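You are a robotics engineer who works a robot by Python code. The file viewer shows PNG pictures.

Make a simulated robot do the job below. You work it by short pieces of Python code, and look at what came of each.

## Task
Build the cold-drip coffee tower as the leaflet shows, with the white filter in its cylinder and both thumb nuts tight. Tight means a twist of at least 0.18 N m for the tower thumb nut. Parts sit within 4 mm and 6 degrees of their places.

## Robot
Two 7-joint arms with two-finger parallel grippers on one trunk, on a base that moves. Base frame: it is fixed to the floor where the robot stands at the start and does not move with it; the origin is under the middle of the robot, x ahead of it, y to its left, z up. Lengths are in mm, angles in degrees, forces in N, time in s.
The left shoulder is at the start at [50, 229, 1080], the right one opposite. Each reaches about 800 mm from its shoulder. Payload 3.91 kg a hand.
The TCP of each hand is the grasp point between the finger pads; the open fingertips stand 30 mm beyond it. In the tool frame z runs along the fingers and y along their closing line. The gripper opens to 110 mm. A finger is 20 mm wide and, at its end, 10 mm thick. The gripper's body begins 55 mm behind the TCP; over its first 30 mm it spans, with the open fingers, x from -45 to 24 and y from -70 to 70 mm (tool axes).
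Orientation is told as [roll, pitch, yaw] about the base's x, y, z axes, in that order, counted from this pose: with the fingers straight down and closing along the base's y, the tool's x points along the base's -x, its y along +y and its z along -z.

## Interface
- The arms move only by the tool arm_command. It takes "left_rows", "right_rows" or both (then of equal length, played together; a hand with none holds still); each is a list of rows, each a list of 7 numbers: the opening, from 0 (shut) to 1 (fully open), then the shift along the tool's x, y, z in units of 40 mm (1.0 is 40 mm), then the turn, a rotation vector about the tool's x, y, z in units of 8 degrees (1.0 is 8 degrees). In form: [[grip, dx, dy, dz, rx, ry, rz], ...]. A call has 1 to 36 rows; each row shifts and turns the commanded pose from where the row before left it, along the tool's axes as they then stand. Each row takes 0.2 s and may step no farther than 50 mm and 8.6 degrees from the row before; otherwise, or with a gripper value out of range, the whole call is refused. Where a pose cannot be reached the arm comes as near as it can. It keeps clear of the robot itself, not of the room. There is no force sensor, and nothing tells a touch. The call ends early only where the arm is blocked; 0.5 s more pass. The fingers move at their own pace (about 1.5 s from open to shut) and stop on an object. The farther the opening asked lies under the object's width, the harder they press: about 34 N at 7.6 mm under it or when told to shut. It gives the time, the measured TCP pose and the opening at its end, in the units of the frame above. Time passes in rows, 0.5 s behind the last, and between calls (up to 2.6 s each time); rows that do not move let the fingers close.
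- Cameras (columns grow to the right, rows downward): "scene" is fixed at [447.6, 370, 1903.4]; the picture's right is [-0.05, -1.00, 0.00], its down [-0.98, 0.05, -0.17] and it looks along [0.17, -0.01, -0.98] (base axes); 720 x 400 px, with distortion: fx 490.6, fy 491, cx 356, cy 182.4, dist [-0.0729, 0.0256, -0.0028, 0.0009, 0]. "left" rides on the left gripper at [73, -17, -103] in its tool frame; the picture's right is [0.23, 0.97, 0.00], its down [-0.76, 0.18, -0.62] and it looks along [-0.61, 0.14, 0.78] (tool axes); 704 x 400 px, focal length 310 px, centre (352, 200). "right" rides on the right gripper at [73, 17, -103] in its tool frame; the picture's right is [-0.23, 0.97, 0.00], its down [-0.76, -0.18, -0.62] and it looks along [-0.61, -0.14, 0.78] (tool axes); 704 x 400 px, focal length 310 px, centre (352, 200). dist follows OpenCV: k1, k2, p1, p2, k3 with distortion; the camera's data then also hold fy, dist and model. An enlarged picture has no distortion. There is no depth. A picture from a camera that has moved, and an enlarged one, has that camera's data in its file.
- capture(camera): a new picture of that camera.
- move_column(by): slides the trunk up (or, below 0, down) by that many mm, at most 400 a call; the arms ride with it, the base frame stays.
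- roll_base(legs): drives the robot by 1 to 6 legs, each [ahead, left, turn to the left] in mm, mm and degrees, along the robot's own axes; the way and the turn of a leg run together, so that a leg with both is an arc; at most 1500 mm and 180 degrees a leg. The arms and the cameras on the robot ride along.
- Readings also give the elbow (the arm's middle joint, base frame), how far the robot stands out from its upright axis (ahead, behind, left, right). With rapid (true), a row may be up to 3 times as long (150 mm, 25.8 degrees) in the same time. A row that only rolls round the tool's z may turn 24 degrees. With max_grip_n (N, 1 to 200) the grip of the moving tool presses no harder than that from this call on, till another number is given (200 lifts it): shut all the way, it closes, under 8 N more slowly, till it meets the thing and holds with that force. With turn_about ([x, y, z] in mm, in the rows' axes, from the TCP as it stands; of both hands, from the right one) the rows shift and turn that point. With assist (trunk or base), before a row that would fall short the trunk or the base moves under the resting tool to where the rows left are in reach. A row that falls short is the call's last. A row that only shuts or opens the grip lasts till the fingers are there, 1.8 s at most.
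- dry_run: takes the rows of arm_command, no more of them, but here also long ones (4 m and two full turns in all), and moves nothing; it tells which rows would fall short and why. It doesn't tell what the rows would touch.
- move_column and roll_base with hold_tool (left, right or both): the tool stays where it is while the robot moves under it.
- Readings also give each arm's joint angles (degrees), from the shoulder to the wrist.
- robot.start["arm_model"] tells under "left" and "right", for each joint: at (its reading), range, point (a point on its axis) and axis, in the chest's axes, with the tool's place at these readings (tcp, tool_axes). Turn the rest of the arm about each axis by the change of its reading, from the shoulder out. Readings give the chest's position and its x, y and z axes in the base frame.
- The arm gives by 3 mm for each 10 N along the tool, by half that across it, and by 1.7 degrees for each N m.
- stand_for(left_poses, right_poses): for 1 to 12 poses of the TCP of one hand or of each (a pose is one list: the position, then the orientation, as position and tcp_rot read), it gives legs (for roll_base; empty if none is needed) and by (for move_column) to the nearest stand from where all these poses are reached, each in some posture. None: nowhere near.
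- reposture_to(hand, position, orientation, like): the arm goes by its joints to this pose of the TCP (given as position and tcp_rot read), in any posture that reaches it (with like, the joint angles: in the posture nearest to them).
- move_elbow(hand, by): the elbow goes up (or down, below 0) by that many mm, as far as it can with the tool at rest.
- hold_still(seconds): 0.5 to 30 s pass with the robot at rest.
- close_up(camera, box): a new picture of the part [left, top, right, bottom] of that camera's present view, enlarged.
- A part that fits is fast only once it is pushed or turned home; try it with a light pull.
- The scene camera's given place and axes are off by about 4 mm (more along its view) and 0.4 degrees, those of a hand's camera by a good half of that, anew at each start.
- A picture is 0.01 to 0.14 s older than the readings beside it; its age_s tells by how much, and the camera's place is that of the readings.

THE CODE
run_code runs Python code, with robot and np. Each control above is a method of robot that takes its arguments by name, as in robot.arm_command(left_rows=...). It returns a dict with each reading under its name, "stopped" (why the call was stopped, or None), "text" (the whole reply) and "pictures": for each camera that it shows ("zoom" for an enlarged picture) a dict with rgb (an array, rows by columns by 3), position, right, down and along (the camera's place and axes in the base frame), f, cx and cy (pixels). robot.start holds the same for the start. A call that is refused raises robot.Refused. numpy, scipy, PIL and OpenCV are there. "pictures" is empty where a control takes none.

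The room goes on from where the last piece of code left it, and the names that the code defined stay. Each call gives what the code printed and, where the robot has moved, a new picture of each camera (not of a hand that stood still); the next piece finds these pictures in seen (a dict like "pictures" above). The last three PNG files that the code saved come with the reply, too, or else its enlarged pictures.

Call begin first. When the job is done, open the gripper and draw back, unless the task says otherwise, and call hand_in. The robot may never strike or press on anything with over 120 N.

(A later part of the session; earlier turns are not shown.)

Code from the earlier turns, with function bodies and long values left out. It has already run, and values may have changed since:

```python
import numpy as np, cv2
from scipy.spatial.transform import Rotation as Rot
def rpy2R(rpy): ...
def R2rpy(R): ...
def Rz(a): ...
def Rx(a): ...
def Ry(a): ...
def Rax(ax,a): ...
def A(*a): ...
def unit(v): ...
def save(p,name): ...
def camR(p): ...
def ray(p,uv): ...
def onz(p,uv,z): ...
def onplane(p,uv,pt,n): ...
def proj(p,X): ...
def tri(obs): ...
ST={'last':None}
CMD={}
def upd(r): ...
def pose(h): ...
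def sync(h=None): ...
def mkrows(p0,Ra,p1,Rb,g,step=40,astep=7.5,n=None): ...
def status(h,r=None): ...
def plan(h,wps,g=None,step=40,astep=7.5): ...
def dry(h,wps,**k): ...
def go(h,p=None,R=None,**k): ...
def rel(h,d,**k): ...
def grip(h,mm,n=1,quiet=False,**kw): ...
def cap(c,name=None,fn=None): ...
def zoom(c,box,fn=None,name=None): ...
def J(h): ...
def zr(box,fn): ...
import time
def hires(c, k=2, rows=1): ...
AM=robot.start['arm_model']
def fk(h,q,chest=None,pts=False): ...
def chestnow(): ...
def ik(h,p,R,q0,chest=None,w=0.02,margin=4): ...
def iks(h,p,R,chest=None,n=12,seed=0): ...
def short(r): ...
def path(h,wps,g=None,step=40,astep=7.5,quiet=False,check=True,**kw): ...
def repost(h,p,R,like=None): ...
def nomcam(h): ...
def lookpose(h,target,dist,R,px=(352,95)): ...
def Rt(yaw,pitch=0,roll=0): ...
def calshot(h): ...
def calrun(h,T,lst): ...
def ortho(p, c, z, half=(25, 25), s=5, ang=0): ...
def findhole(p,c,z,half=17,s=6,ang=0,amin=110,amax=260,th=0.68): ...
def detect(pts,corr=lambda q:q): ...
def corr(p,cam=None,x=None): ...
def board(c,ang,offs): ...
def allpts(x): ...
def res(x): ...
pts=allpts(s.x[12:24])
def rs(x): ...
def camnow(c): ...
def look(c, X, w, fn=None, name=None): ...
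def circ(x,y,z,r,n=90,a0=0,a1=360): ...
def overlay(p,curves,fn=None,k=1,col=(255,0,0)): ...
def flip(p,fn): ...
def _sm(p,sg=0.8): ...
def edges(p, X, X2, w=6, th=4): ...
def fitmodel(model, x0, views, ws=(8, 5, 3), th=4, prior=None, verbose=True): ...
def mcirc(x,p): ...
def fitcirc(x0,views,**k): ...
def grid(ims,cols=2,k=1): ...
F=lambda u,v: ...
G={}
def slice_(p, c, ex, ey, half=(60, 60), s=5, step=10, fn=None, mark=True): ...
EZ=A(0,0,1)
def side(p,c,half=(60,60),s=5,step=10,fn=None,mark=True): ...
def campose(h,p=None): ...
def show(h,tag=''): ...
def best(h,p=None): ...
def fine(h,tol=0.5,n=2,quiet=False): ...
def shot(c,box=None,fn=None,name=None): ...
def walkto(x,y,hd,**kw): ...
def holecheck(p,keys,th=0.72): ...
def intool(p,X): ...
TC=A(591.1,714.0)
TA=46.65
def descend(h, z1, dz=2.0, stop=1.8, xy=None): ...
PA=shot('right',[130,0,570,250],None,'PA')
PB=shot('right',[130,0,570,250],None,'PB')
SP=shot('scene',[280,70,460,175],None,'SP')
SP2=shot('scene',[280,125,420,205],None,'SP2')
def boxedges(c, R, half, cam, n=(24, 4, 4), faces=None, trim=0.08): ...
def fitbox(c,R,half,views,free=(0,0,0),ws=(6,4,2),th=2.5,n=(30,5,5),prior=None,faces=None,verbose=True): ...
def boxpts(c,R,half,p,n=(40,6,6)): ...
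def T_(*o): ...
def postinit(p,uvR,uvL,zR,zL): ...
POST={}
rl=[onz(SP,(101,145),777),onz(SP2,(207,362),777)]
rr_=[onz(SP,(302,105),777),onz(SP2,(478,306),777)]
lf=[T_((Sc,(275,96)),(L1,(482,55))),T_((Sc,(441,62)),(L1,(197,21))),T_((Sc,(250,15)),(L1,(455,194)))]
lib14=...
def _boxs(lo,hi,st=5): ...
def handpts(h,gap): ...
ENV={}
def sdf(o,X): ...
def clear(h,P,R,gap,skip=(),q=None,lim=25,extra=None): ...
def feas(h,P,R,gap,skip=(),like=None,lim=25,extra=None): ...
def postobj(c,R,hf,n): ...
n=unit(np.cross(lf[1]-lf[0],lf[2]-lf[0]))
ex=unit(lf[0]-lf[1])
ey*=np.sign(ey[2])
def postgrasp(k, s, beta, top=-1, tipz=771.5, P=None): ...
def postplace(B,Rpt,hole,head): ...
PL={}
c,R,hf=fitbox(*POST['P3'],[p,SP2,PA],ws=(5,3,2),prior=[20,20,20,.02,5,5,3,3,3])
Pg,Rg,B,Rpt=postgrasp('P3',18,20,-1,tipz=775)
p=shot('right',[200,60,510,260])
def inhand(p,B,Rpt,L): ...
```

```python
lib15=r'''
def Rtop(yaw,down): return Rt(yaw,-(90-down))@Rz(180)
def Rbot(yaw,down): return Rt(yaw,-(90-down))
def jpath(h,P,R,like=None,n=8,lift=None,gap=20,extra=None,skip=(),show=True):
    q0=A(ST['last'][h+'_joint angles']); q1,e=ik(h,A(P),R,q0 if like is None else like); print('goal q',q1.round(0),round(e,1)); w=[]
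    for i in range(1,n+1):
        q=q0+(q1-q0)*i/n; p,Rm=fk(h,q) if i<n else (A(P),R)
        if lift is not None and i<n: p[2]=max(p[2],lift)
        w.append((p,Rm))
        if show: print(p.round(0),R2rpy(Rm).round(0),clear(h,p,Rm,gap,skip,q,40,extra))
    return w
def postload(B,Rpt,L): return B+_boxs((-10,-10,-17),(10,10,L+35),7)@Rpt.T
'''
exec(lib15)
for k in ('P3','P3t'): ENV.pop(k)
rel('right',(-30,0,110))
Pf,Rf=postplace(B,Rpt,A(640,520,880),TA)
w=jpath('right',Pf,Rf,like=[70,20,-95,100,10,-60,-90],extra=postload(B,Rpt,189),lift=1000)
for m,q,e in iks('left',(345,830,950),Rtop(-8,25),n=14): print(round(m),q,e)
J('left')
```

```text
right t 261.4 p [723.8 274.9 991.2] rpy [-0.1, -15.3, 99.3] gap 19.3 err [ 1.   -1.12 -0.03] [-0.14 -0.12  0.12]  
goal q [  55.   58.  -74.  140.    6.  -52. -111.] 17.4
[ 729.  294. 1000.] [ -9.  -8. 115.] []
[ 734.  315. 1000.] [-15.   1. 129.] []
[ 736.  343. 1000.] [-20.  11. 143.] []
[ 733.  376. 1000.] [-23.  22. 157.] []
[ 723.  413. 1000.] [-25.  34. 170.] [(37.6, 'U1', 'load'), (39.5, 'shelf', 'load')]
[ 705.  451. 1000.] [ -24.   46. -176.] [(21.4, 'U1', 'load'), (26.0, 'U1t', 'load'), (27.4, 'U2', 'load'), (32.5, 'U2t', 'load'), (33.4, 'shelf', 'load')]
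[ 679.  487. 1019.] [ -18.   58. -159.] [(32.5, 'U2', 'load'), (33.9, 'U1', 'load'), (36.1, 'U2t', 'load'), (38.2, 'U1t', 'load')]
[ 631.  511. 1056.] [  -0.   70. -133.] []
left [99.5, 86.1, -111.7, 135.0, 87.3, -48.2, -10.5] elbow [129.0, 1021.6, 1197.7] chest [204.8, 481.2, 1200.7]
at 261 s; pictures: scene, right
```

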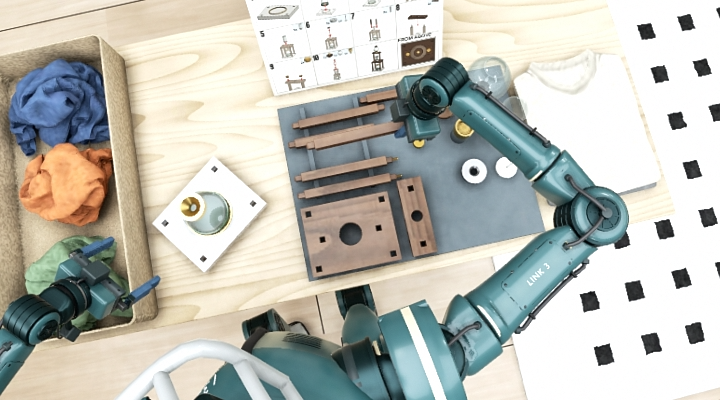

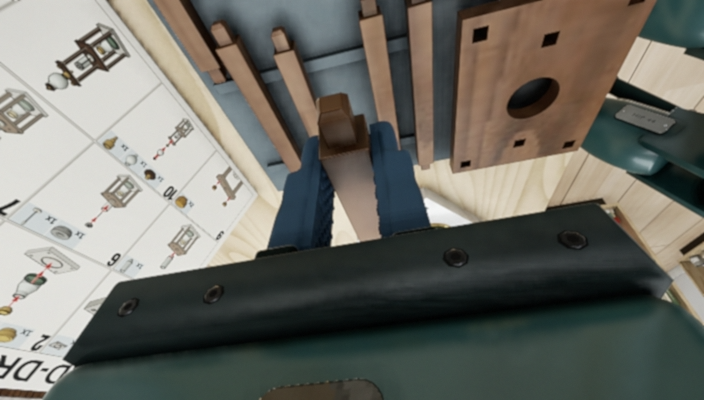

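```python
lib16=r'''
def occl(o,X,skip=(),extra=None):
    L=np.linspace(A(X),o,60)[2:]
    for n,ob in ENV.items():
        if any(n.startswith(s) for s in skip): continue
        if sdf(ob,L).min()<0: return n
    if extra is not None and cKDTree(extra).query(L)[0].min()<9: return 'hand'
from scipy.spatial import cKDTree
def handcloud(h,P,R,gap,q=None):
    X=[A(P)+v@R.T for v in handpts(h,gap).values()]
    if q is not None:
        js=fk(h,q,pts=True)[2]
        for a,b in ((5,3),(3,1)):
            ax=unit(js[b]-js[a]); u=unit(np.cross(ax,A(.1,.2,1))); v=np.cross(ax,u)
            for c in np.linspace(js[a],js[b],22): X.append(c+55*np.array([u*np.cos(t)+v*np.sin(t) for t in np.linspace(0,6.28,22)]))
    return np.vstack(X)
def viewpose(h,X,az,el,dist,roll,px=(352,110)):
    c,M=nomcam(h); d=M.T@unit([(px[0]-352)/310,(px[1]-200)/310,1])
    v=A(np.cos(np.radians(el))*np.cos(np.radians(az)),np.cos(np.radians(el))*np.sin(np.radians(az)),-np.sin(np.radians(el)))
    xa=unit(A(1,0,0)-d*d[0]); Tm=np.c_[xa,np.cross(d,xa),d]
    xb=unit(-EZ+v*v[2]); W=Rax(v,roll)@np.c_[xb,np.cross(v,xb),v]; R=W@Tm.T
    return A(X)-v*dist-R@c,R
def findview(h,X,azs,els,dists=(300,380,460),rolls=(0,-45,45,-90,90),other=None,skip=('base','table','mat','carafe'),top=3,mc=22):
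    out=[]; q0=A(ST['last'][h+'_joint angles']); lo,hi=A(AM[h]['range']).T; T=cKDTree(other) if other is not None else None
    sh=fk(h,q0,pts=True)[2][1]
    for az in azs:
        for el in els:
            for di in dists:
                for ro in rolls:
                    P,R=viewpose(h,X,az,el,di,ro); w=np.linalg.norm(P-190*R[:,2]-sh)
                    if not 225<w<590: continue
                    if occl(P+R@nomcam(h)[0],X,skip,other): continue
                    if clear(h,P,R,110,lim=mc): continue
                    if T is not None and T.query(handcloud(h,P,R,110))[0].min()<35: continue
                    q,e=ik(h,P,R,q0,margin=6)
                    if e>1 or clear(h,P,R,110,q=q,lim=mc): continue
                    out.append((di/100+np.abs(q-q0).max()/60,(az,el,di,ro),P,R,q))
    out.sort(key=lambda x:x[0])
    for o in out[:top]: print(o[1],o[2].round(0),R2rpy(o[3]).round(0),o[4].round(0))
    return out
'''
exec(lib16)
P3_,R3_=postplace(B,Rpt,pts['b3']+A(0,0,20),TA); q3=feas('right',P3_,R3_,20,like=[76,-9,-107,90,13,-69,-85])
oc=handcloud('right',P3_,R3_,20,q3)
t=time.time()
for azs in [(5,-10),(-25,-40),(-60,-80,-100,-120)]:
    o=findview('left',pts['b3']+A(0,0,5),azs,(25,35,45,55,68),other=oc); print(len(o),time.time()-t)
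Pf,Rf=postplace(B,Rpt,A(700,630,880),TA)
w=jpath('right',Pf,Rf,like=[70,20,-95,100,10,-60,-90],extra=postload(B,Rpt,189),lift=1030)
```

```text
right [563.71 807.34 981.68] q [  77.   -8. -108.   94.    3.  -73.  -80.] e 0.0 []
(5, 25, 300, 90) [419. 774. 872.] [ 61.   9. -65.] [  54.   48. -128.  138.  -30. -109.   20.]
(-10, 45, 460, -45) [ 354.  882. 1040.] [-36. -12.  32.] [ 98. 120. -98. 137. 114. -65.  22.]
(-10, 55, 460, 0) [ 407.  853. 1083.] [ -5. -13. -10.] [114.  90. -97. 138. 103. -87.  21.]
10 4.8723602294921875
(-40, 55, 380, 0) [ 483.  901. 1018.] [ -5. -13. -40.] [ 106.   78. -108.  115.  102.  -76.  -22.]
(-40, 55, 380, -45) [ 486.  923. 1010.] [-29.  -4.   1.] [ 102.   78. -109.  101.  121.  -77.    0.]
(-40, 55, 380, 45) [ 466.  886. 1016.] [ 19.  -4. -81.] [ 106.   85. -108.  133.   81.  -71.  -49.]
22 11.282890558242798
(-80, 68, 380, 0) [ 568.  886. 1040.] [ -5.  -0. -80.] [ 107.   52. -108.   96.  103.  -88.  -56.]
(-60, 68, 380, 45) [ 523.  871. 1038.] [  10.    6. -101.] [ 112.   65. -111.  121.   88.  -78.  -65.]
(-60, 68, 380, -90) [ 546.  920. 1026.] [-29.  20.  21.] [ 100.   60. -109.   80.  131.  -88.   25.]
33 21.373489141464233
goal q [ 79.  36. -94. 121.   8. -57. -98.] 0.0
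[ 739.  303. 1030.] [ -8.  -7. 113.] []
[ 755.  335. 1030.] [-15.   2. 127.] []
[ 767.  373. 1030.] [-20.  12. 139.] []
[ 773.  418. 1030.] [-23.  23. 152.] []
[ 770.  468. 1030.] [-25.  35. 165.] []
[ 756.  520. 1030.] [-23.  47. 180.] []
[ 730.  572. 1032.] [ -17.   59. -162.] []
[ 691.  621. 1056.] [  -0.   70. -133.] []
at 261 s; pictures: none, as the robot has not moved
```

```python
VF=viewpose('left',pts['b3']+A(0,0,5),-10,45,460,-45); VS=viewpose('left',pts['b3']+A(0,0,5),-80,68,380,0)
go('left',*VF); J('left')
path('right',w,step=35,astep=7); fine('right'); J('right')
def postnow(h,B,Rpt,L): 
    P,R=best(h); return inhand({'tcp':(P,R)},B,Rpt,L)
c,R,hf=postnow('right',B,Rpt,189); hf[1:]=10
q=look('left',c-A(0,0,30),450); s_=look('scene',c,350)
save(grid([overlay(k,[boxpts(c,R,hf,k)]) for k in (q,s_)]),'a.png')
```

```text
left t 263.7 p [ 354.3  880.8 1040.1] rpy [-36.4, -11.6, 32.4] gap 109.8 err [ 0.64 -0.76  0.39] [-0.35 -0.14  0.21]  
left [99.4, 120.6, -97.9, 137.4, 114.0, -66.4, 23.0] elbow [-32.2, 939.5, 1170.7] chest [205.5, 479.5, 1197.8]
right t 269.1 p [ 690.7  620.7 1056.2] rpy [0.9, 70.2, -132.5] gap 19.2 err [-0.45  0.07  0.56] [-0.06 -0.36  0.  ]  
fine right [ 691.09  620.55 1055.94] [  -0.64   69.83 -134.01] err [-0.06 -0.08  0.3 ] [ 0.03  0.28 -0.06]
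right [81.4, 36.2, -96.3, 121.1, 8.3, -56.8, -95.9] elbow [623.4, 195.7, 1156.1] chest [204.7, 480.5, 1198.2]
at 271 s; pictures: scene, right, left, a.png
```

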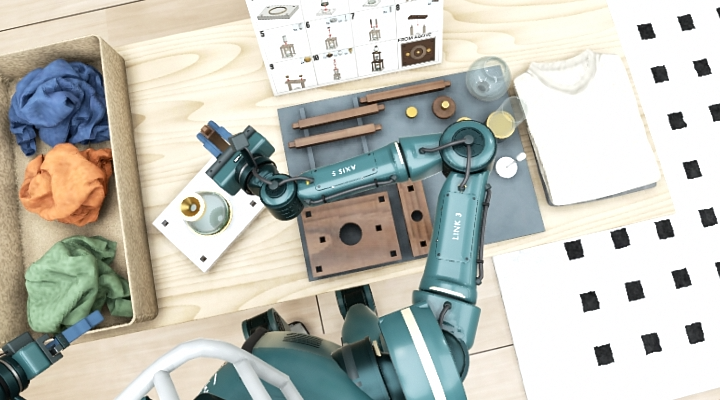

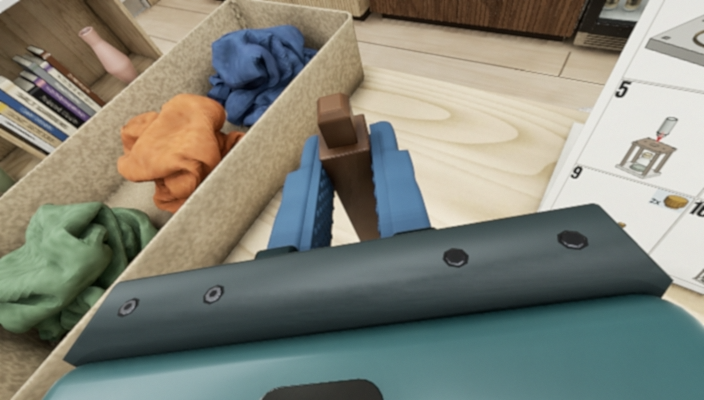

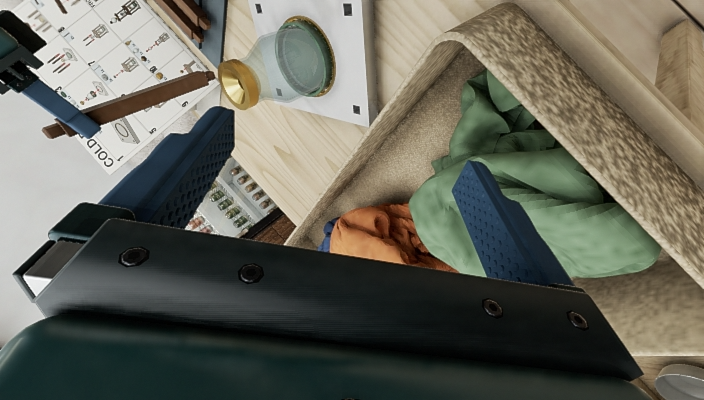

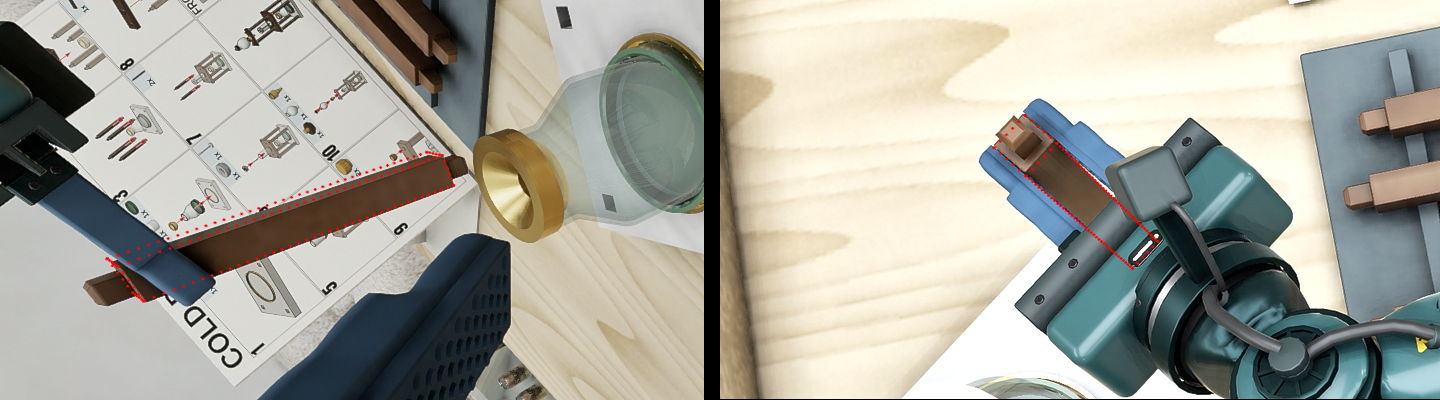

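```python
lib17=r'''
def fitinhand(h,B,Rpt,L,views,tcp=None,ws=(8,5,3,2),prior=(5,.3,5,.15,2,.15)):
    P,R=tcp or best(h); half=A(L/2,10,10)
    Gp=B+Rpt[:,2]*(-B@Rpt[:,2])   # point of the axis next to the TCP
    def upd_(x): dR=Rot.from_rotvec(np.radians(x[3:])).as_matrix(); return Gp+x[:3]+dR@(B-Gp),dR@Rpt
    def bx(x,p): return inhand({'tcp':p['tcp'] if p['cam']==h else p.get('other',(P,R))},*upd_(x),L)[:2]
    loc={id(p):boxedges(*bx(np.zeros(6),p),half,p,(40,7,7)) for p in views}
    def model(x,p): c,Rm=bx(x,p); return [c+a@Rm.T for a in loc[id(p)]]
    x=fitmodel(model,np.zeros(6),views,ws=ws,th=2.5,prior=prior)
    B2,R2=upd_(x); print('B',B,'->',B2); return B2,R2
def cpath(h,wps,gap,extra=None,skip=(),lim=12,**k):
    p0,R0_=CMD[h]; worst={}
    for w in wps:
        p1=A(w[0]); R1=w[1] if w[1] is not None else R0_
        n=max(2,int(np.linalg.norm(p1-p0)/20),int(np.degrees(Rot.from_matrix(R0_.T@R1).magnitude())/8)); rv=Rot.from_matrix(R0_.T@R1).as_rotvec()
        for t in np.linspace(0,1,n+1)[1:]:
            for d,nm,pt in clear(h,p0+(p1-p0)*t,R0_@Rot.from_rotvec(rv*t).as_matrix(),gap,skip,None,30,extra): worst[nm,pt]=min(d,worst.get((nm,pt),99))
        p0,R0_=p1,R1
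    print('clear',sorted((d,*k_) for k_,d in worst.items())[:4])
    if worst and min(worst.values())<lim: raise RuntimeError('too near')
    return path(h,wps,**k)
'''
exec(lib17)
p=shot('right',[250,70,450,250]); B,Rpt=fitinhand('right',B,Rpt,189,[q,p,s_])
Ld=postload(B,Rpt,189)
cpath('right',[postplace(B,Rpt,A(700,730,880),TA),postplace(B,Rpt,A(630,800,880),TA),postplace(B,Rpt,A(*pts['b3'][:2],870),TA),postplace(B,Rpt,pts['b3']+A(0,0,32),TA)],20,Ld,step=25); fine('right'); J('right')
c,R,hf=postnow('right',B,Rpt,189); hf[1:]=10
q=look('left',pts['b3']+A(0,0,20),150); holecheck(q,['b3'])
save(grid([overlay(q,[boxpts(c,R,hf,q)]),side(q,pts['b3']+A(0,0,20),(50,40),5)]),'a.png')
```

```text
[ 0.06 -0.    1.92  1.28 -0.06 -0.7 ] n [153, 68, 91] med 0.28 inl 0.92
B [-160.64    0.     72.18] -> [-160.64    0.66   73.95]
clear [(15.0, 'base', 'load')]
right t 273.8 p [562.5 804.  993.3] rpy [-0.4, 69.8, -134.9] gap 19.2 err [ 0.31 -2.26 -0.97] [-0.24  0.12  0.27]  
fine right [562.68 806.66 994.46] [  -1.49   70.06 -136.15] err [0.48 0.39 0.19] [0.21 0.2  0.04]
right [72.2, -6.9, -101.3, 95.4, 0.2, -75.7, -87.1] elbow [581.7, 419.1, 1103.3] chest [204.7, 480.5, 1198.2]
at 275 s; pictures: scene, right, a.png
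```

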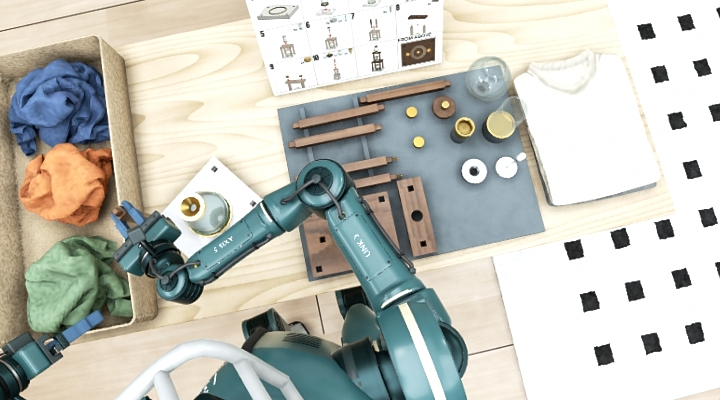

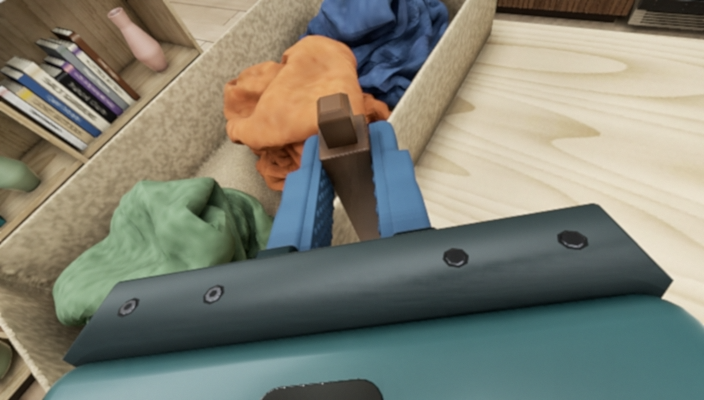

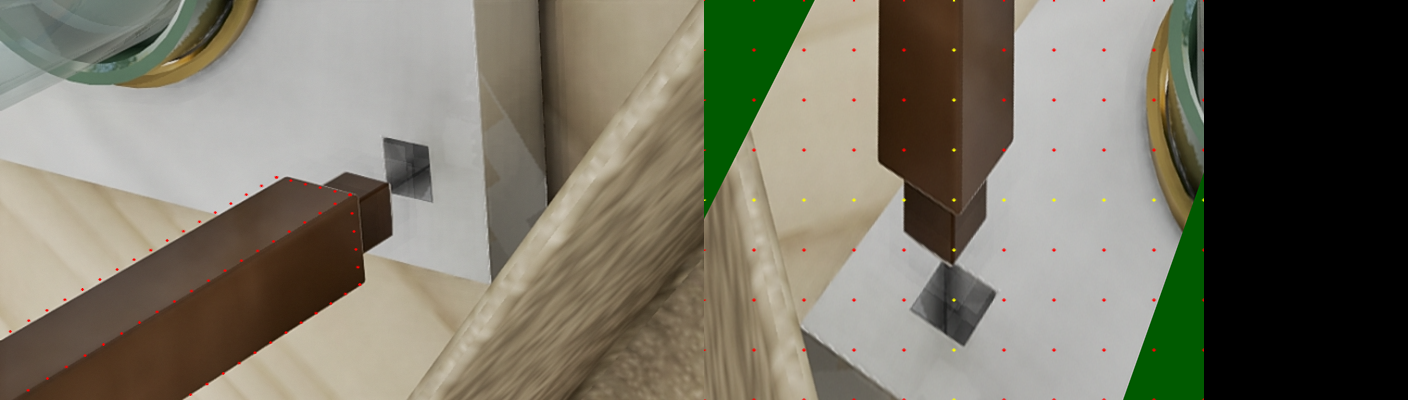

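```python
lib18=r'''
def sqpts(c,ang,half,n=8):
    X=[];T=[]; R=Rz(ang)
    for k in range(4):
        Rk=R@Rz(90*k)
        for t in np.linspace(-.7,.7,n): X.append(Rk@A(half,t*half,0)); T.append(Rk@A(half,t*half+.3,0))
    return A(c)+np.array(X),A(c)+np.array(T)
def anchor(p,holes,ang,half=6.45,ws=(9,5,3),verbose=True):
    S=[sqpts(c,ang,half) for c in holes]; X=np.vstack([s[0] for s in S]); T=np.vstack([s[1] for s in S])
    x=fitmodel(lambda x,p:(X+x,T+x),np.zeros(3),[p],ws=ws,th=2,prior=[3,3,3],verbose=verbose)
    q=dict(p); q['position']=p['position']-x; return q
def postmodel(c,R,L,p,ten=16,span=None):
    # c: middle of the bottom shoulder; R: columns = post axis (up), two side normals
    span=span or L
    a=boxedges(c+R[:,0]*span/2,R,A(span/2,10,10),p,(30,7,7)); b=boxedges(c-R[:,0]*(ten-3)/2,R,A((ten-3)/2,6,6),p,(5,6,6))
    X=np.vstack([a[0]+A(span/2,0,0),b[0]-A((ten-3)/2,0,0)]); T=np.vstack([a[1]+A(span/2,0,0),b[1]-A((ten-3)/2,0,0)])
    keep=np.ones(len(X),bool)
    if span<L: keep&=X[:,0]<span-.01
    o=R.T@(p['position']-c)
    for i in range(len(a[0]),len(X)):   # tenon points hidden by the post
        t=(0-X[i,0])/(o[0]-X[i,0]); u=X[i]+t*(o-X[i]); keep[i]=X[i,0]<-.5 and max(abs(u[1]),abs(u[2]))>10.7
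    return X[keep],T[keep]
def fitpost(c,R,L,views,span=None,prior=(3,3,3,1,.5,.5),ws=(10,6,3,2)):
    loc={id(p):postmodel(c,R,L,p,span=span) for p in views}
    def pz(x): return c+x[:3],R@Rot.from_rotvec(np.radians(x[3:])).as_matrix()
    def model(x,p): cc,Rm=pz(x); return [cc+a@Rm.T for a in loc[id(p)]]
    x=fitmodel(model,np.zeros(6),views,ws=ws,th=2,prior=prior); cc,Rm=pz(x)
    return cc,Rm,[model(x,p)[0] for p in views]
def postbot(h,B,Rpt): P,R=best(h); Rp=R@Rpt; return P+R@B,np.c_[Rp[:,2],Rp[:,0],Rp[:,1]]
def report(c,R,hole,ang,ten=16):
    tip=c-R[:,0]*ten; lean=np.degrees(R[:2,0]); yaw=(np.degrees(np.arctan2(R[1,1],R[0,1]))-ang+45)%90-45
    print('tip-hole',tip-hole,'lean',lean,'yaw',round(yaw,2)); return tip-hole,lean,yaw
'''
exec(lib18)
H=pts['b3']; q1=anchor(look('left',H+A(0,0,45),260),[H],TA)
oc=cKDTree(handcloud('right',*best('right'),20,ST['last']['right_joint angles']))
wl=[(A(450,930,1090),Rt(-25,-5,-15)),VS]
for w_ in wl: print(oc.query(handcloud('left',*w_,110))[0].min())
cpath('left',wl,110); upd(robot.hold_still(seconds=.5))
q2=anchor(look('left',H+A(0,0,45),200),[H],TA)
c,R=postbot('right',B,Rpt); report(c,R,H,TA)
c,R,M=fitpost(c,R,189,[q1,q2],span=150); report(c,R,H,TA)
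save(grid([overlay(k,[m,sqpts(H,TA,6.45)[0]]) for k,m in zip((q1,q2),M)]),'a.png')
```

```text
[ 1.38 -0.27 -1.64] n [32] med 0.22 inl 0.97
82.70579287238466
48.13704680493408
clear []
left t 278.8 p [ 570.3  883.9 1041.3] rpy [-5.4, -0.5, -79.9] gap 109.8 err [ 2.45 -1.95  1.75] [-0.27  0.03  0.1 ]  
[ 0.17 -2.25 -0.47] n [23] med 0.18 inl 0.96
tip-hole [ 0.09  1.08 15.84] lean [ 0.2 -0.2] yaw 0.09
[-1.96  0.61 -0.35 -1.06 -0.25  0.17] n [117, 75] med 0.28 inl 0.76
tip-hole [-1.89  1.77 15.49] lean [ 0.26 -0.5 ] yaw -0.98
at 279 s; pictures: scene, left, a.png
```

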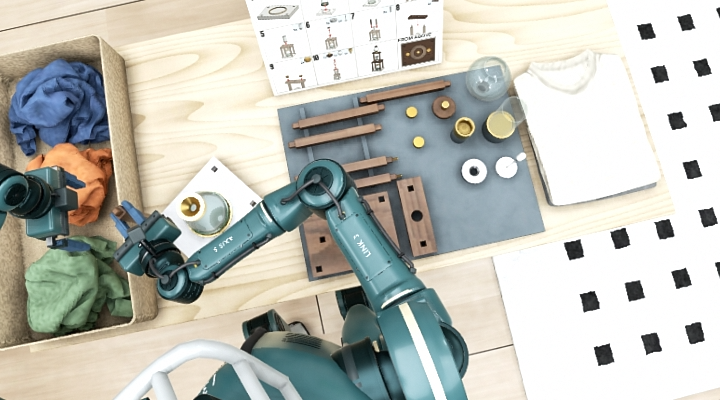

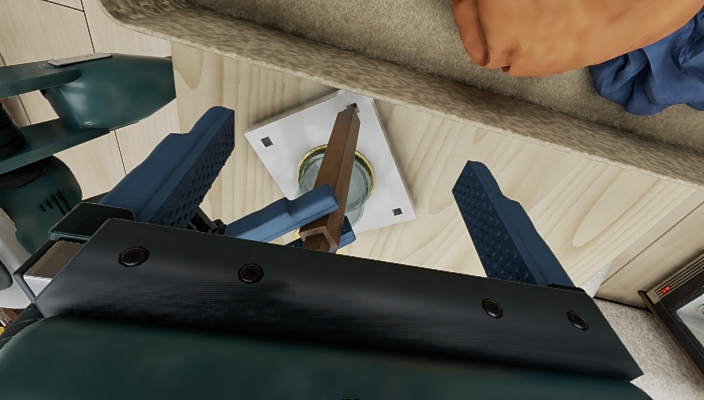

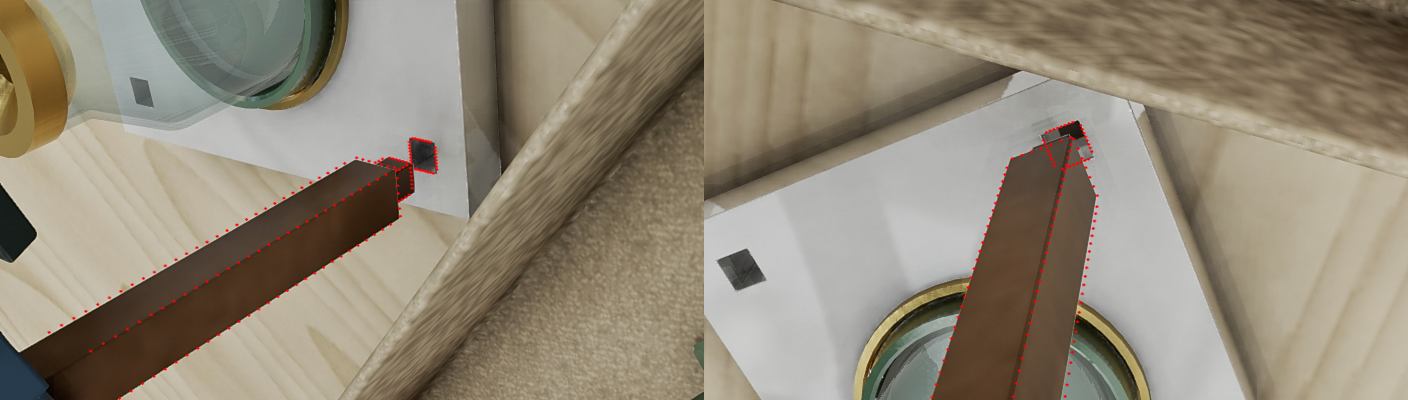

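```python
lib19=r'''
PW=[10.0,1.0]
def postmodel(c,R,L,p,ten=16,span=None,s0=2):
    span=span or L; o=R.T@(p['position']-c); w,ch=PW; X=[];T=[]
    def sil(V):
        a=np.arctan2(*(V-o[1:]).T[::-1]); a0=np.arctan2(-o[2],-o[1]); a=(a-a0+np.pi)%(2*np.pi)-np.pi; return V[[a.argmin(),a.argmax()]]
    V=np.array([(sa*a,sb*b) for sa in(-1,1) for sb in(-1,1) for a,b in((w,w-ch),(w-ch,w))])
    for v in sil(V):
        for s in np.linspace(s0,span-2,36): X.append((s,*v)); T.append((s+.5,*v))
    for ax in(1,2):
        for sg in(-1,1):
            if sg*o[ax]>w+.25*np.hypot(o[1],o[2]):
                for t in np.linspace(-7.5,7.5,10):
                    v=np.zeros(3); v[ax]=sg*w; v[3-ax]=t; v[0]=ch*.7; X.append(v.copy()); v[3-ax]+=.5; T.append(v)
    if ten:
      for v in sil(np.array([(6.,6),(6,-6),(-6,6),(-6,-6)])):
        for s in np.linspace(-ten+4,-1,10):
            x=A(s,*v); t=-s/(o[0]-s); u=x+t*(o-x)
            if o[0]<0 or max(abs(u[1]),abs(u[2]))>10.7: X.append(x); T.append(x+A(.5,0,0))
    return np.array(X,float),np.array(T,float)
'''
exec(lib19)
for ch in (0.5,1,1.5,2):
    PW[1]=ch; c,R=postbot('right',B,Rpt); c,R,M=fitpost(c,R,189,[q1,q2],span=140,ws=(12,8,4,2),prior=(3,3,3,.3,.5,.5)); report(c,R,H,TA)
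PW[1]=1; c,R=postbot('right',B,Rpt); c,R,M=fitpost(c,R,189,[q1,q2],span=140,ws=(12,8,4,2),prior=(3,3,3,.3,.5,.5))
save(grid([overlay(k,[m,sqpts(H,TA,6.45)[0]]) for k,m in zip((q1,q2),M)]),'a.png')
```

```text
[-2.44  1.    0.22  0.05 -0.26  0.13] n [100, 79] med 0.27 inl 0.92
tip-hole [-2.38  2.16 16.06] lean [ 0.3  -0.47] yaw 0.14
[-2.46  1.06 -0.08 -0.09 -0.15  0.21] n [101, 78] med 0.25 inl 0.95
tip-hole [-2.36  2.22 15.76] lean [ 0.16 -0.46] yaw -0.01
[-2.72  1.21 -0.28 -0.01 -0.02  0.17] n [101, 75] med 0.4 inl 0.66
tip-hole [-2.6   2.33 15.56] lean [ 0.09 -0.34] yaw 0.07
[-2.28  0.96 -1.11 -0.04 -0.76  0.21] n [75, 47] med 0.49 inl 0.78
tip-hole [-2.31  2.22 14.73] lean [ 0.6  -0.87] yaw 0.05
[-2.46  1.06 -0.08 -0.09 -0.15  0.21] n [101, 78] med 0.25 inl 0.95
at 279 s; pictures: a.png
```

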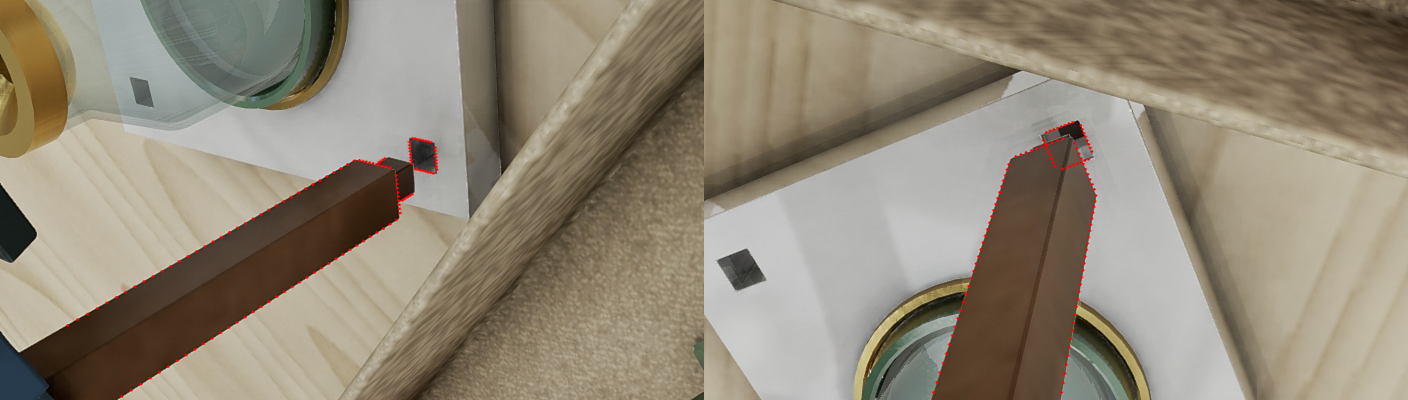

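```python
lib20=r'''
def correct(h,c,R,hole,ang,dz,ten=16,k=1.0,**kw):
    tip=c-R[:,0]*ten; yaw=(np.degrees(np.arctan2(R[1,1],R[0,1]))-ang+45)%90-45
    dR=Rz(-yaw*k)@Rot.from_rotvec(np.cross(R[:,0],EZ)*k).as_matrix(); P,Rm=CMD[h]
    return go(h,A(hole)+A(0,0,dz)+dR@(P-tip),dR@Rm,**kw)
'''
exec(lib20)
correct('right',c,R,H,TA,4,step=5); upd(robot.hold_still(seconds=.5))
q2=anchor(look('left',H+A(0,0,40),200),[H,pts['b0'],pts['b2']],TA)
cpath('left',[wl[0],VF],110); upd(robot.hold_still(seconds=.5))
q1=anchor(look('left',H+A(0,0,40),220),[H,pts['b0']],TA)
c,R,M=fitpost(H+A(0,0,20),np.c_[EZ,Rz(TA)[:,:2]],189,[q1,q2],span=140,ws=(12,8,4,2),prior=(3,3,3,.3,.5,.5)); report(c,R,H,TA)
save(grid([overlay(k,[m,sqpts(H,TA,6.45)[0]]) for k,m in zip((q1,q2),M)]),'a.png')
```

```text
right t 280.4 p [564.4 806.  981.8] rpy [0.6, 70.1, -134.0] gap 19.2 err [ 0.4   0.41 -0.79] [ 0.2  -0.17  0.22]  
[-0.03 -1.69  0.29] n [52] med 0.3 inl 1.0
clear []
left t 284.5 p [ 353.7  881.5 1040.8] rpy [-36.0, -12.0, 32.2] gap 109.8 err [ 0.04 -0.06  1.09] [ 0.2  -0.27  0.09]  
[0.37 0.   0.27] n [57] med 0.23 inl 0.96
[ 1.12  0.54 -0.41 -0.04 -0.29 -0.12] n [96, 84] med 0.25 inl 0.96
tip-hole [1.2  0.51 3.59] lean [-0.29  0.11] yaw -0.04
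at 285 s; pictures: scene, right, left, a.png
```

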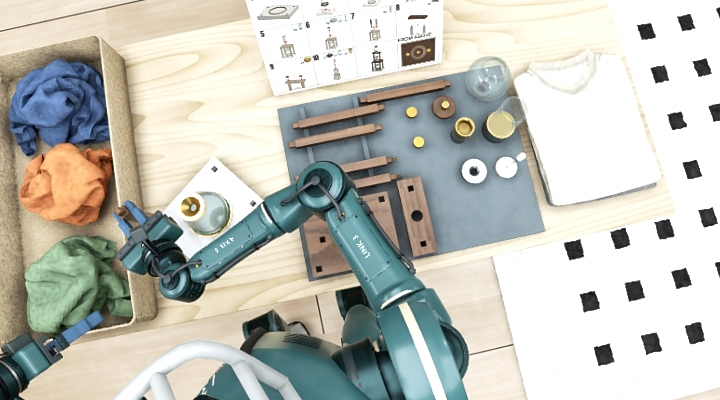

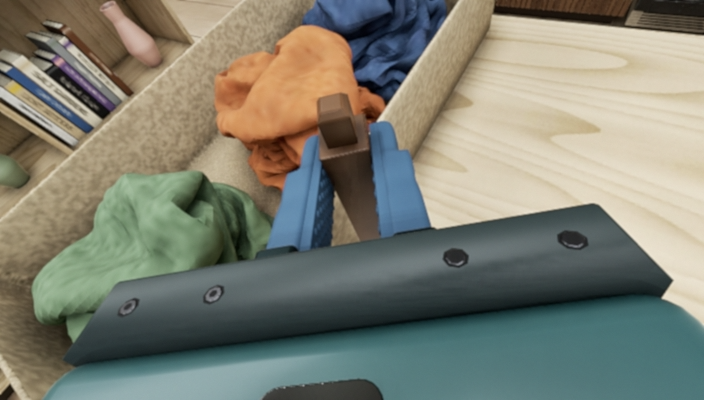

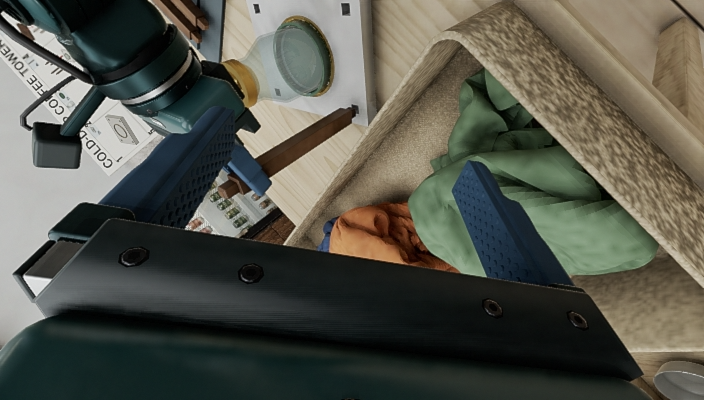

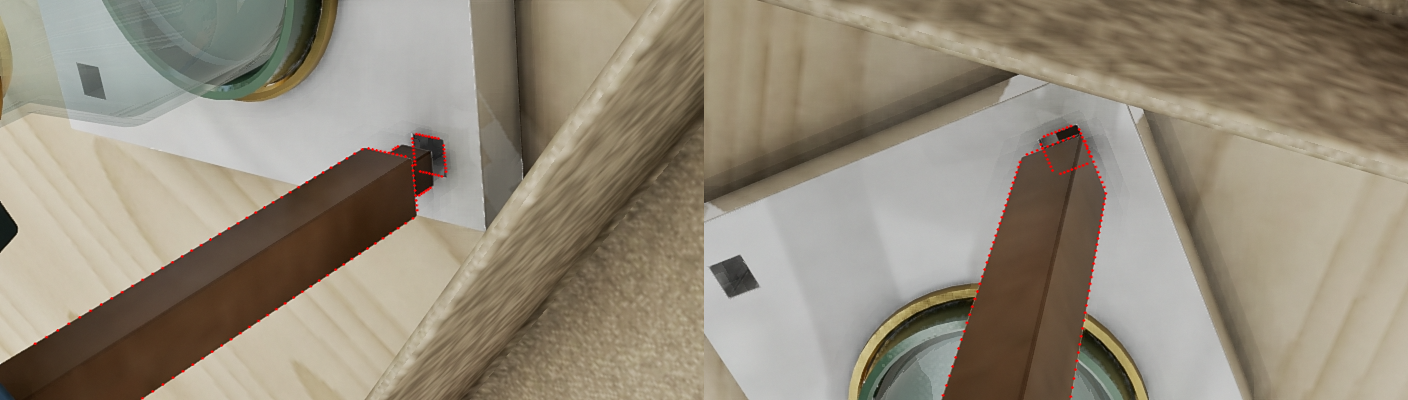

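```python
rel('right',(-1.0,-0.45,-1.5))
z0=CMD['right'][0][2]   # tip 2.1 above the hole
descend('right',z0-18,dz=2.5,stop=2.5)
q1=anchor(look('left',H+A(0,0,40),220),[pts['b0']],TA)
dz=CMD['right'][0][2]-z0+18.1
c,R,M=fitpost(H+A(0,0,max(0,dz)),np.c_[EZ,Rz(TA)[:,:2]],189,[q1],span=140,ws=(12,8,4,2),prior=(.3,.3,5,.3,.5,.5)); report(c,R,H,TA)
q=look('left',H+A(0,0,10),90)
save(grid([overlay(q1,M),side(q,H+A(0,0,10),(40,25),8)]),'a.png')
```

```text
right t 285.3 p [563.6 804.  980.6] rpy [0.7, 70.1, -134.0] gap 19.2 err [ 0.6  -1.14 -0.49] [ 0.17 -0.19  0.12]  
z 978.6 err [ 1.46 -0.06  0.13] fk [ 0.14 -0.32 -1.19] [ 0.17 -0.19  0.19] 19.2 
z 976.1 err [-0.2   0.37 -0.99] fk [ 0.44 -0.3  -1.64] [0.25 0.06 0.13] 19.2 
z 973.6 err [ 0.16  1.11 -0.73] fk [ 0.09 -0.14 -1.71] [ 0.23 -0.03  0.14] 19.2 
z 971.1 err [-0.3   1.08 -0.3 ] fk [ 0.1   0.09 -1.12] [0.29 0.05 0.14] 19.2 
z 968.6 err [-0.76  1.01  0.02] fk [ 0.6  -0.01 -1.14] [ 0.26 -0.04  0.21] 19.2 
z 966.1 err [ 0.45  1.42 -0.67] fk [-0.06  0.28 -1.59] [ 0.26 -0.04  0.09] 19.2 
z 963.6 err [-0.48  0.17 -1.1 ] fk [ 0.45 -0.54 -1.23] [ 0.25 -0.05  0.14] 19.2 
z 963.1 err [-0.49  0.16 -0.61] fk [ 0.57 -0.58 -0.73] [ 0.25 -0.05  0.18] 19.2 
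[ 0.3  -0.07  0.24] n [32] med 0.2 inl 1.0
[-0.05  0.07  0.74 -1.55 -0.27 -0.22] n [100] med 0.04 inl 1.0
tip-hole [  0.04   0.06 -15.16] lean [-0.34  0.03] yaw -1.55
at 290 s; pictures: scene, right, a.png
```

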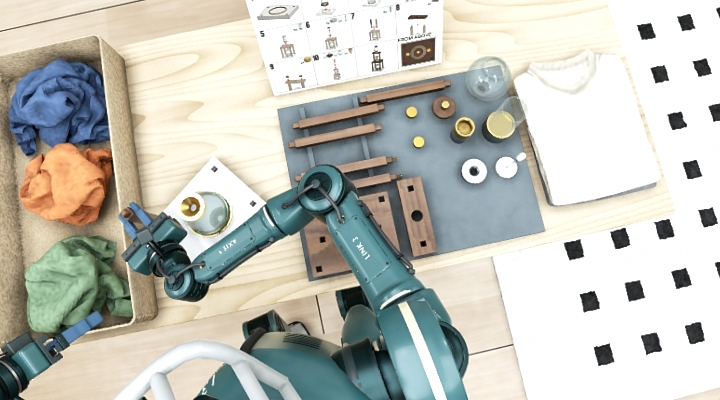

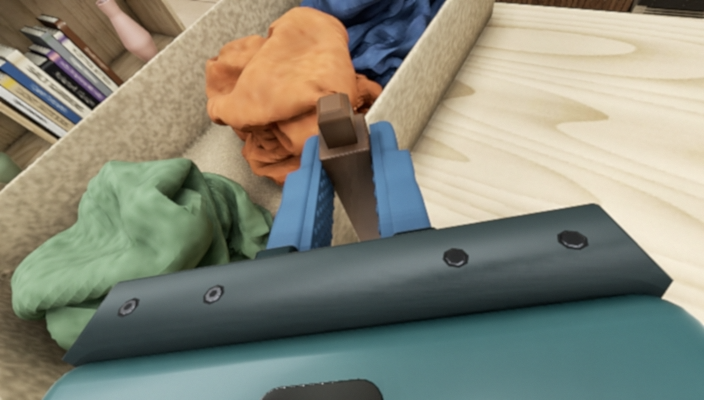

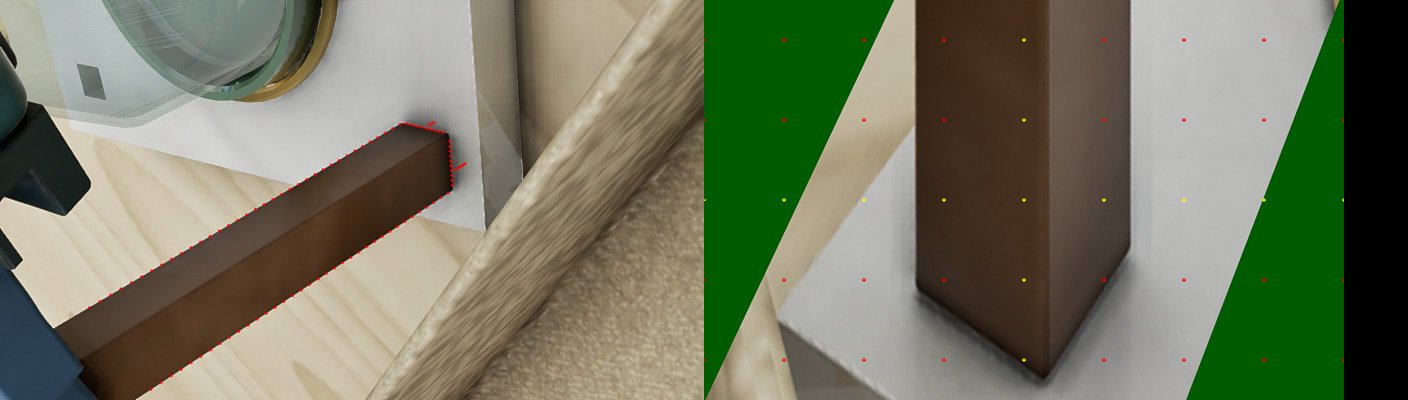

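```python
def seatgap(H,anch,ang=TA,z=0,fn=None,span=140,w=220):
    q1=anchor(look('left',H+A(0,0,40),w),anch,ang,verbose=False)
    loc=postmodel(H,np.c_[EZ,Rz(ang)[:,:2]],189,q1,ten=0,span=span)
    c,R,M=fitpost(H+A(0,0,z),np.c_[EZ,Rz(ang)[:,:2]],189,[q1],span=span,ws=(12,8,4,2),prior=(.3,.3,5,.3,.5,.5)); print('shoulder',c-H,'lean',np.degrees(R[:2,0]))
    if fn: overlay(q1,M,fn)
    return c,R
zc=CMD['right'][0][2]
descend('right',zc-4.5,dz=1.5,stop=3)
seatgap(H,[pts['b0']])
go('right',CMD['right'][0]*A(1,1,0)+A(0,0,zc+2),step=3); upd(robot.hold_still(seconds=.5)); print(best('right')[0]-CMD['right'][0])
seatgap(H,[pts['b0']],fn='a.png');
```

```text
z 961.6 err [-0.5   0.26  0.41] fk [-0.57 -0.24  0.09] [ 0.26 -0.1   0.15] 19.2 
z 960.1 err [-0.53  0.35  2.64] fk [-0.36 -0.43  1.2 ] [ 0.33 -0.24  0.21] 19.2 
z 958.6 err [-0.57  0.32  4.1 ] fk [-0.26  0.31  2.87] [ 0.34 -0.25  0.24] 19.2 
[-0.04  0.26  0.65 -1.61 -0.38 -0.38] n [100] med 0.04 inl 0.99
shoulder [-0.04  0.26  0.65] lean [-0.54 -0.01]
right t 292.2 p [562.  805.3 963.9] rpy [0.4, 70.1, -134.3] gap 19.2 err [-1.    0.16 -1.19] [ 0.24 -0.12  0.11]  
[-0.35  1.05  0.03]
[-0.06  0.18  2.41 -1.15 -0.78 -0.57] n [100] med 0.03 inl 0.98
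shoulder [-0.06  0.18  2.41] lean [-0.96  0.13]
at 293 s; pictures: scene, a.png
```

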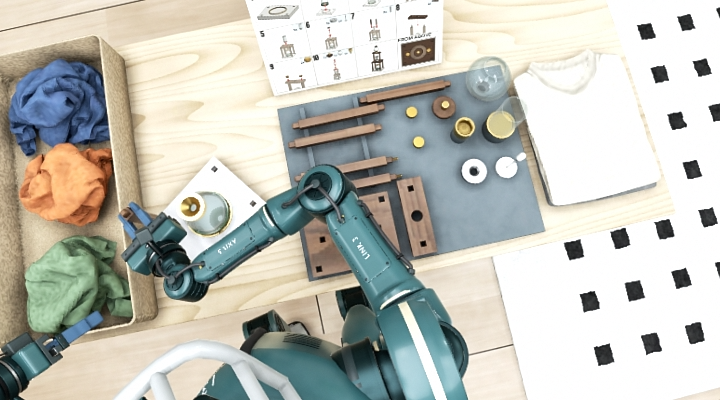

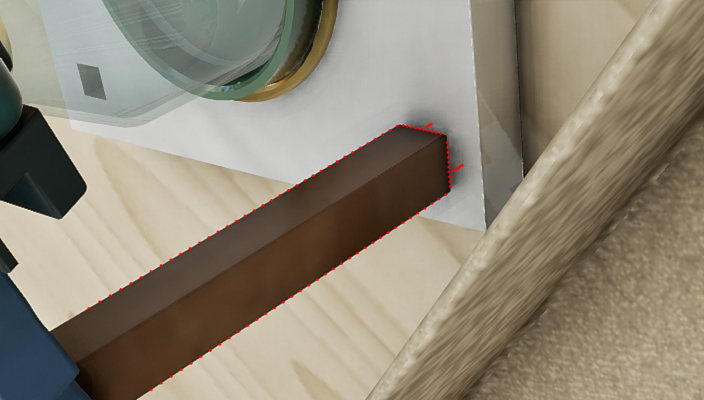

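```python
go('right',CMD['right'][0]*A(1,1,0)+A(0,0,zc-1.5),step=2); upd(robot.hold_still(seconds=.5))
grip('right',50)
def back(h,d,**k): P,R=CMD[h]; return go(h,P-R[:,2]*d,**k)
back('right',60,step=15)
seatgap(H,[pts['b0']],fn='a.png')
RP=np.c_[EZ,Rz(TA)[:,:2]]; postobj(H+A(0,0,95),RP,A(95,10,10),'T3')
rel('right',(0,0,60))
for k,s,top,hn,hd in [('P4',52,-1,'b0',TA)]:
    Pg,Rg,B,Rpt=postgrasp(k,s,30,top); qg=feas('right',Pg,Rg,32,skip=[k],like=[80,60,-90,90,90,-70,-50],lim=15)
w=jpath('right',Pg+A(0,0,150),Rg,like=qg,lift=1040)
```

```text
right t 293.2 p [562.6 805.9 962.9] rpy [0.4, 70.2, -134.2] gap 19.2 err [-0.4   0.76  1.31] [ 0.32 -0.19  0.21]  
right t 294.5 p [563.7 805.4 961.4] rpy [0.6, 70.1, -134.1] gap 50.0 err [ 0.7   0.26 -0.19] [ 0.2  -0.17  0.12]  
right t 295.7 p [523.6 765.3 981.4] rpy [0.6, 70.1, -134.0] gap 50.0 err [ 0.33  0.08 -0.86] [ 0.2  -0.17  0.22]  
[-0.06  0.2   0.48 -1.81 -0.31 -0.17] n [100] med 0.03 inl 0.99
shoulder [-0.06  0.2   0.48] lean [-0.34  0.1 ]
right t 296.6 p [ 521.7  767.3 1040.2] rpy [0.6, 70.0, -134.0] gap 50.0 err [-1.57  2.08 -2.06] [ 0.13 -0.1   0.22]  
right [769.25 363.9  802.32] q [ 57.  51. -83.  71. 108. -54. -76.] e 0.0 [(2.8, 'mat', 'finger'), (5.3, 'P5', 'finger'), (7.5, 'table', 'finger'), (8.7, 'railR', 'finger'), (10.0, 'P5t', 'finger')]
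goal q [ 71.  60. -79.  87. 107. -68. -62.] 0.0
[ 589.  727. 1040.] [  -7.   56. -152.] []
[ 642.  674. 1040.] [ -10.   43. -166.] []
[ 679.  617. 1040.] [ -11.   29. -180.] []
[ 705.  560. 1040.] [-12.  16. 166.] []
[ 723.  506. 1040.] [-11.   4. 151.] []
[ 738.  456. 1040.] [ -9.  -8. 135.] []
[ 752.  410. 1040.] [ -5. -19. 118.] []
[769. 364. 952.] [ -0. -30.  99.] []
at 297 s; pictures: scene, right, a.png
```

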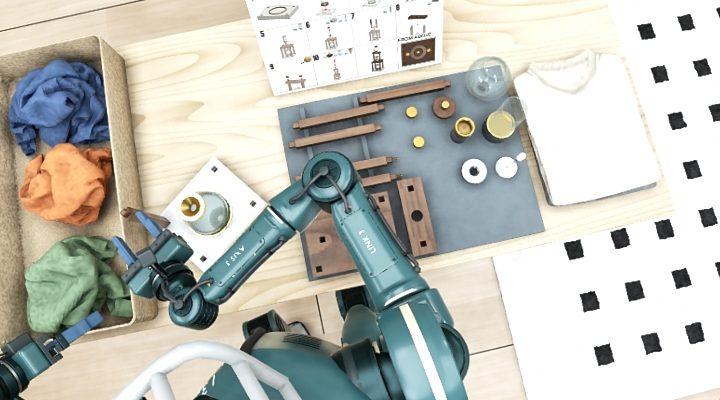

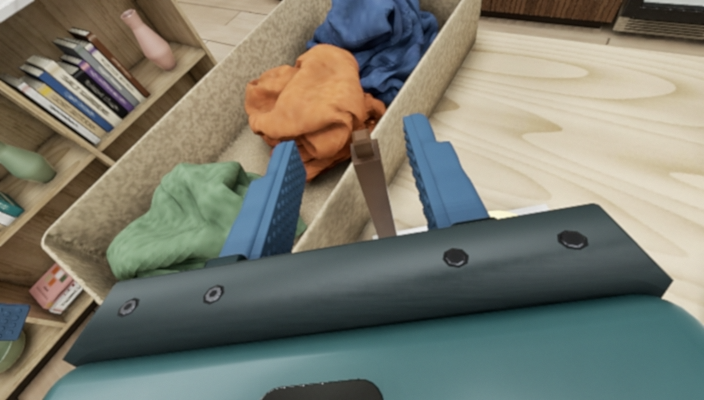

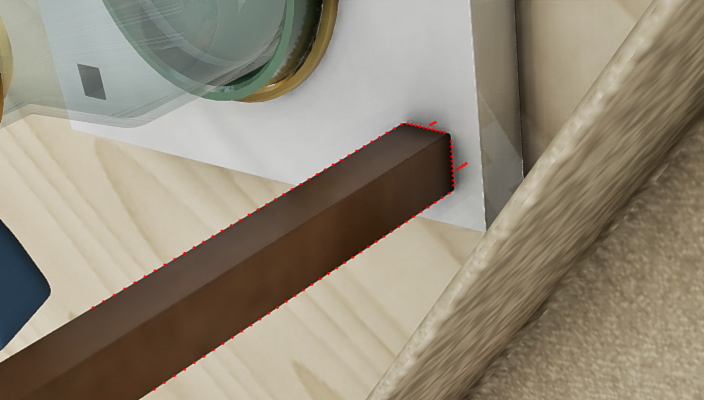

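```python
def pickpost(k,s,beta,top,extra_views,tipz=772,op=32):
    Pg,Rg,B,Rpt=postgrasp(k,s,beta,top,tipz)
    go('right',Pg+A(0,0,60),Rg,g=op/110); fine('right')
    p=shot('right',[180,0,530,230]); c,R,hf=fitbox(*POST[k],[p]+extra_views,ws=(5,3,2),prior=[20,20,20,.02,5,5,3,3,3]); print('moved',c-POST[k][0])
    im=overlay(p,[boxpts(c,R,hf,p)])
    assert np.linalg.norm((c-POST[k][0])[:2])<2.5 and ST['last']['right_finger_gap']<op+2
    Pg,Rg,B,Rpt=postgrasp(k,s,beta,top,tipz,P=(c,R,hf))
    go('right',Pg+A(0,0,28),Rg,step=15); fine('right')
    go('right',Pg,step=8); fine('right',n=1)
    grip('right',0); grip('right',0)
    rel('right',(0,0,25),step=8); rel('right',(0,0,60),step=20)
    for n in (k,k+'t'): ENV.pop(n)
    p=shot('right',[200,60,510,260]); save(grid([im,overlay(p,[boxpts(*inhand(p,B,Rpt,2*hf[0]),p)])]),'a.png')
    return B,Rpt
path('right',w,g=32/110); J('right')
B,Rpt=pickpost('P4',54,30,-1,[SP,PA,PB])
```

```text
right t 301.9 p [770.5 362.8 952.6] rpy [0.2, -30.2, 98.9] gap 32.2 err [ 1.25 -1.1   0.28] [ 0.4   0.24 -0.14]  
right [46.3, 52.8, -41.9, 86.7, 90.6, -83.3, -59.8] elbow [540.5, 96.7, 1082.2] chest [205.6, 480.2, 1206.9]
right t 303.0 p [768.2 365.1 863.2] rpy [0.2, -30.0, 99.0] gap 32.2 err [-0.78 -0.48  0.38] [ 0.2   0.21 -0.04]  
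fine right [769.04 366.23 861.78] [ -0.51 -29.84  99.86] err [ 0.06  0.64 -1.04] [ 0.14 -0.42  0.47]
[-0.31  0.99  2.47 -0.   -0.74  0.19  0.    0.    0.  ] n [88, 110, 104, 75] med 0.31 inl 0.92
moved [-0.93 -0.45  2.47]
right t 305.6 p [769.3 368.2 829.2] rpy [-0.5, -30.4, 99.8] gap 32.2 err [ 1.23  2.17 -1.55] [-0.04 -0.44  0.21]  
fine right [768.31 364.69 830.66] [ -0.03 -30.49  99.01] err [ 0.24 -1.35 -0.09] [-0.01 -0.02 -0.34]
right t 308.3 p [766.8 365.1 802. ] rpy [0.0, -30.6, 99.0] gap 32.2 err [-1.27 -0.93 -0.75] [ 0.09  0.02 -0.34]  
fine right [768.   365.68 802.76] [  0.07 -30.51  99.52] err [-0.08 -0.36  0.01] [-0.01  0.07  0.22]
right t 310.1 p [767.6 365.5 801.8] rpy [0.1, -30.5, 99.6] gap 19.6 err [-0.47 -0.53 -0.95] [-0.02  0.09  0.31]  
right t 310.4 p [767.6 365.5 801.8] rpy [0.1, -30.5, 99.6] gap 19.6 err [-0.47 -0.53 -0.95] [-0.02  0.09  0.31]  
right t 311.6 p [769.1 365.5 829.9] rpy [0.0, -30.3, 99.6] gap 19.6 err [ 1.03 -0.53  2.15] [-0.21 -0.03  0.26]  
right t 312.6 p [768.  363.7 889.2] rpy [0.0, -30.3, 99.6] gap 19.6 err [-0.07 -2.33  1.45] [-0.21 -0.03  0.26]
at 313 s; pictures: scene, right, a.png
```

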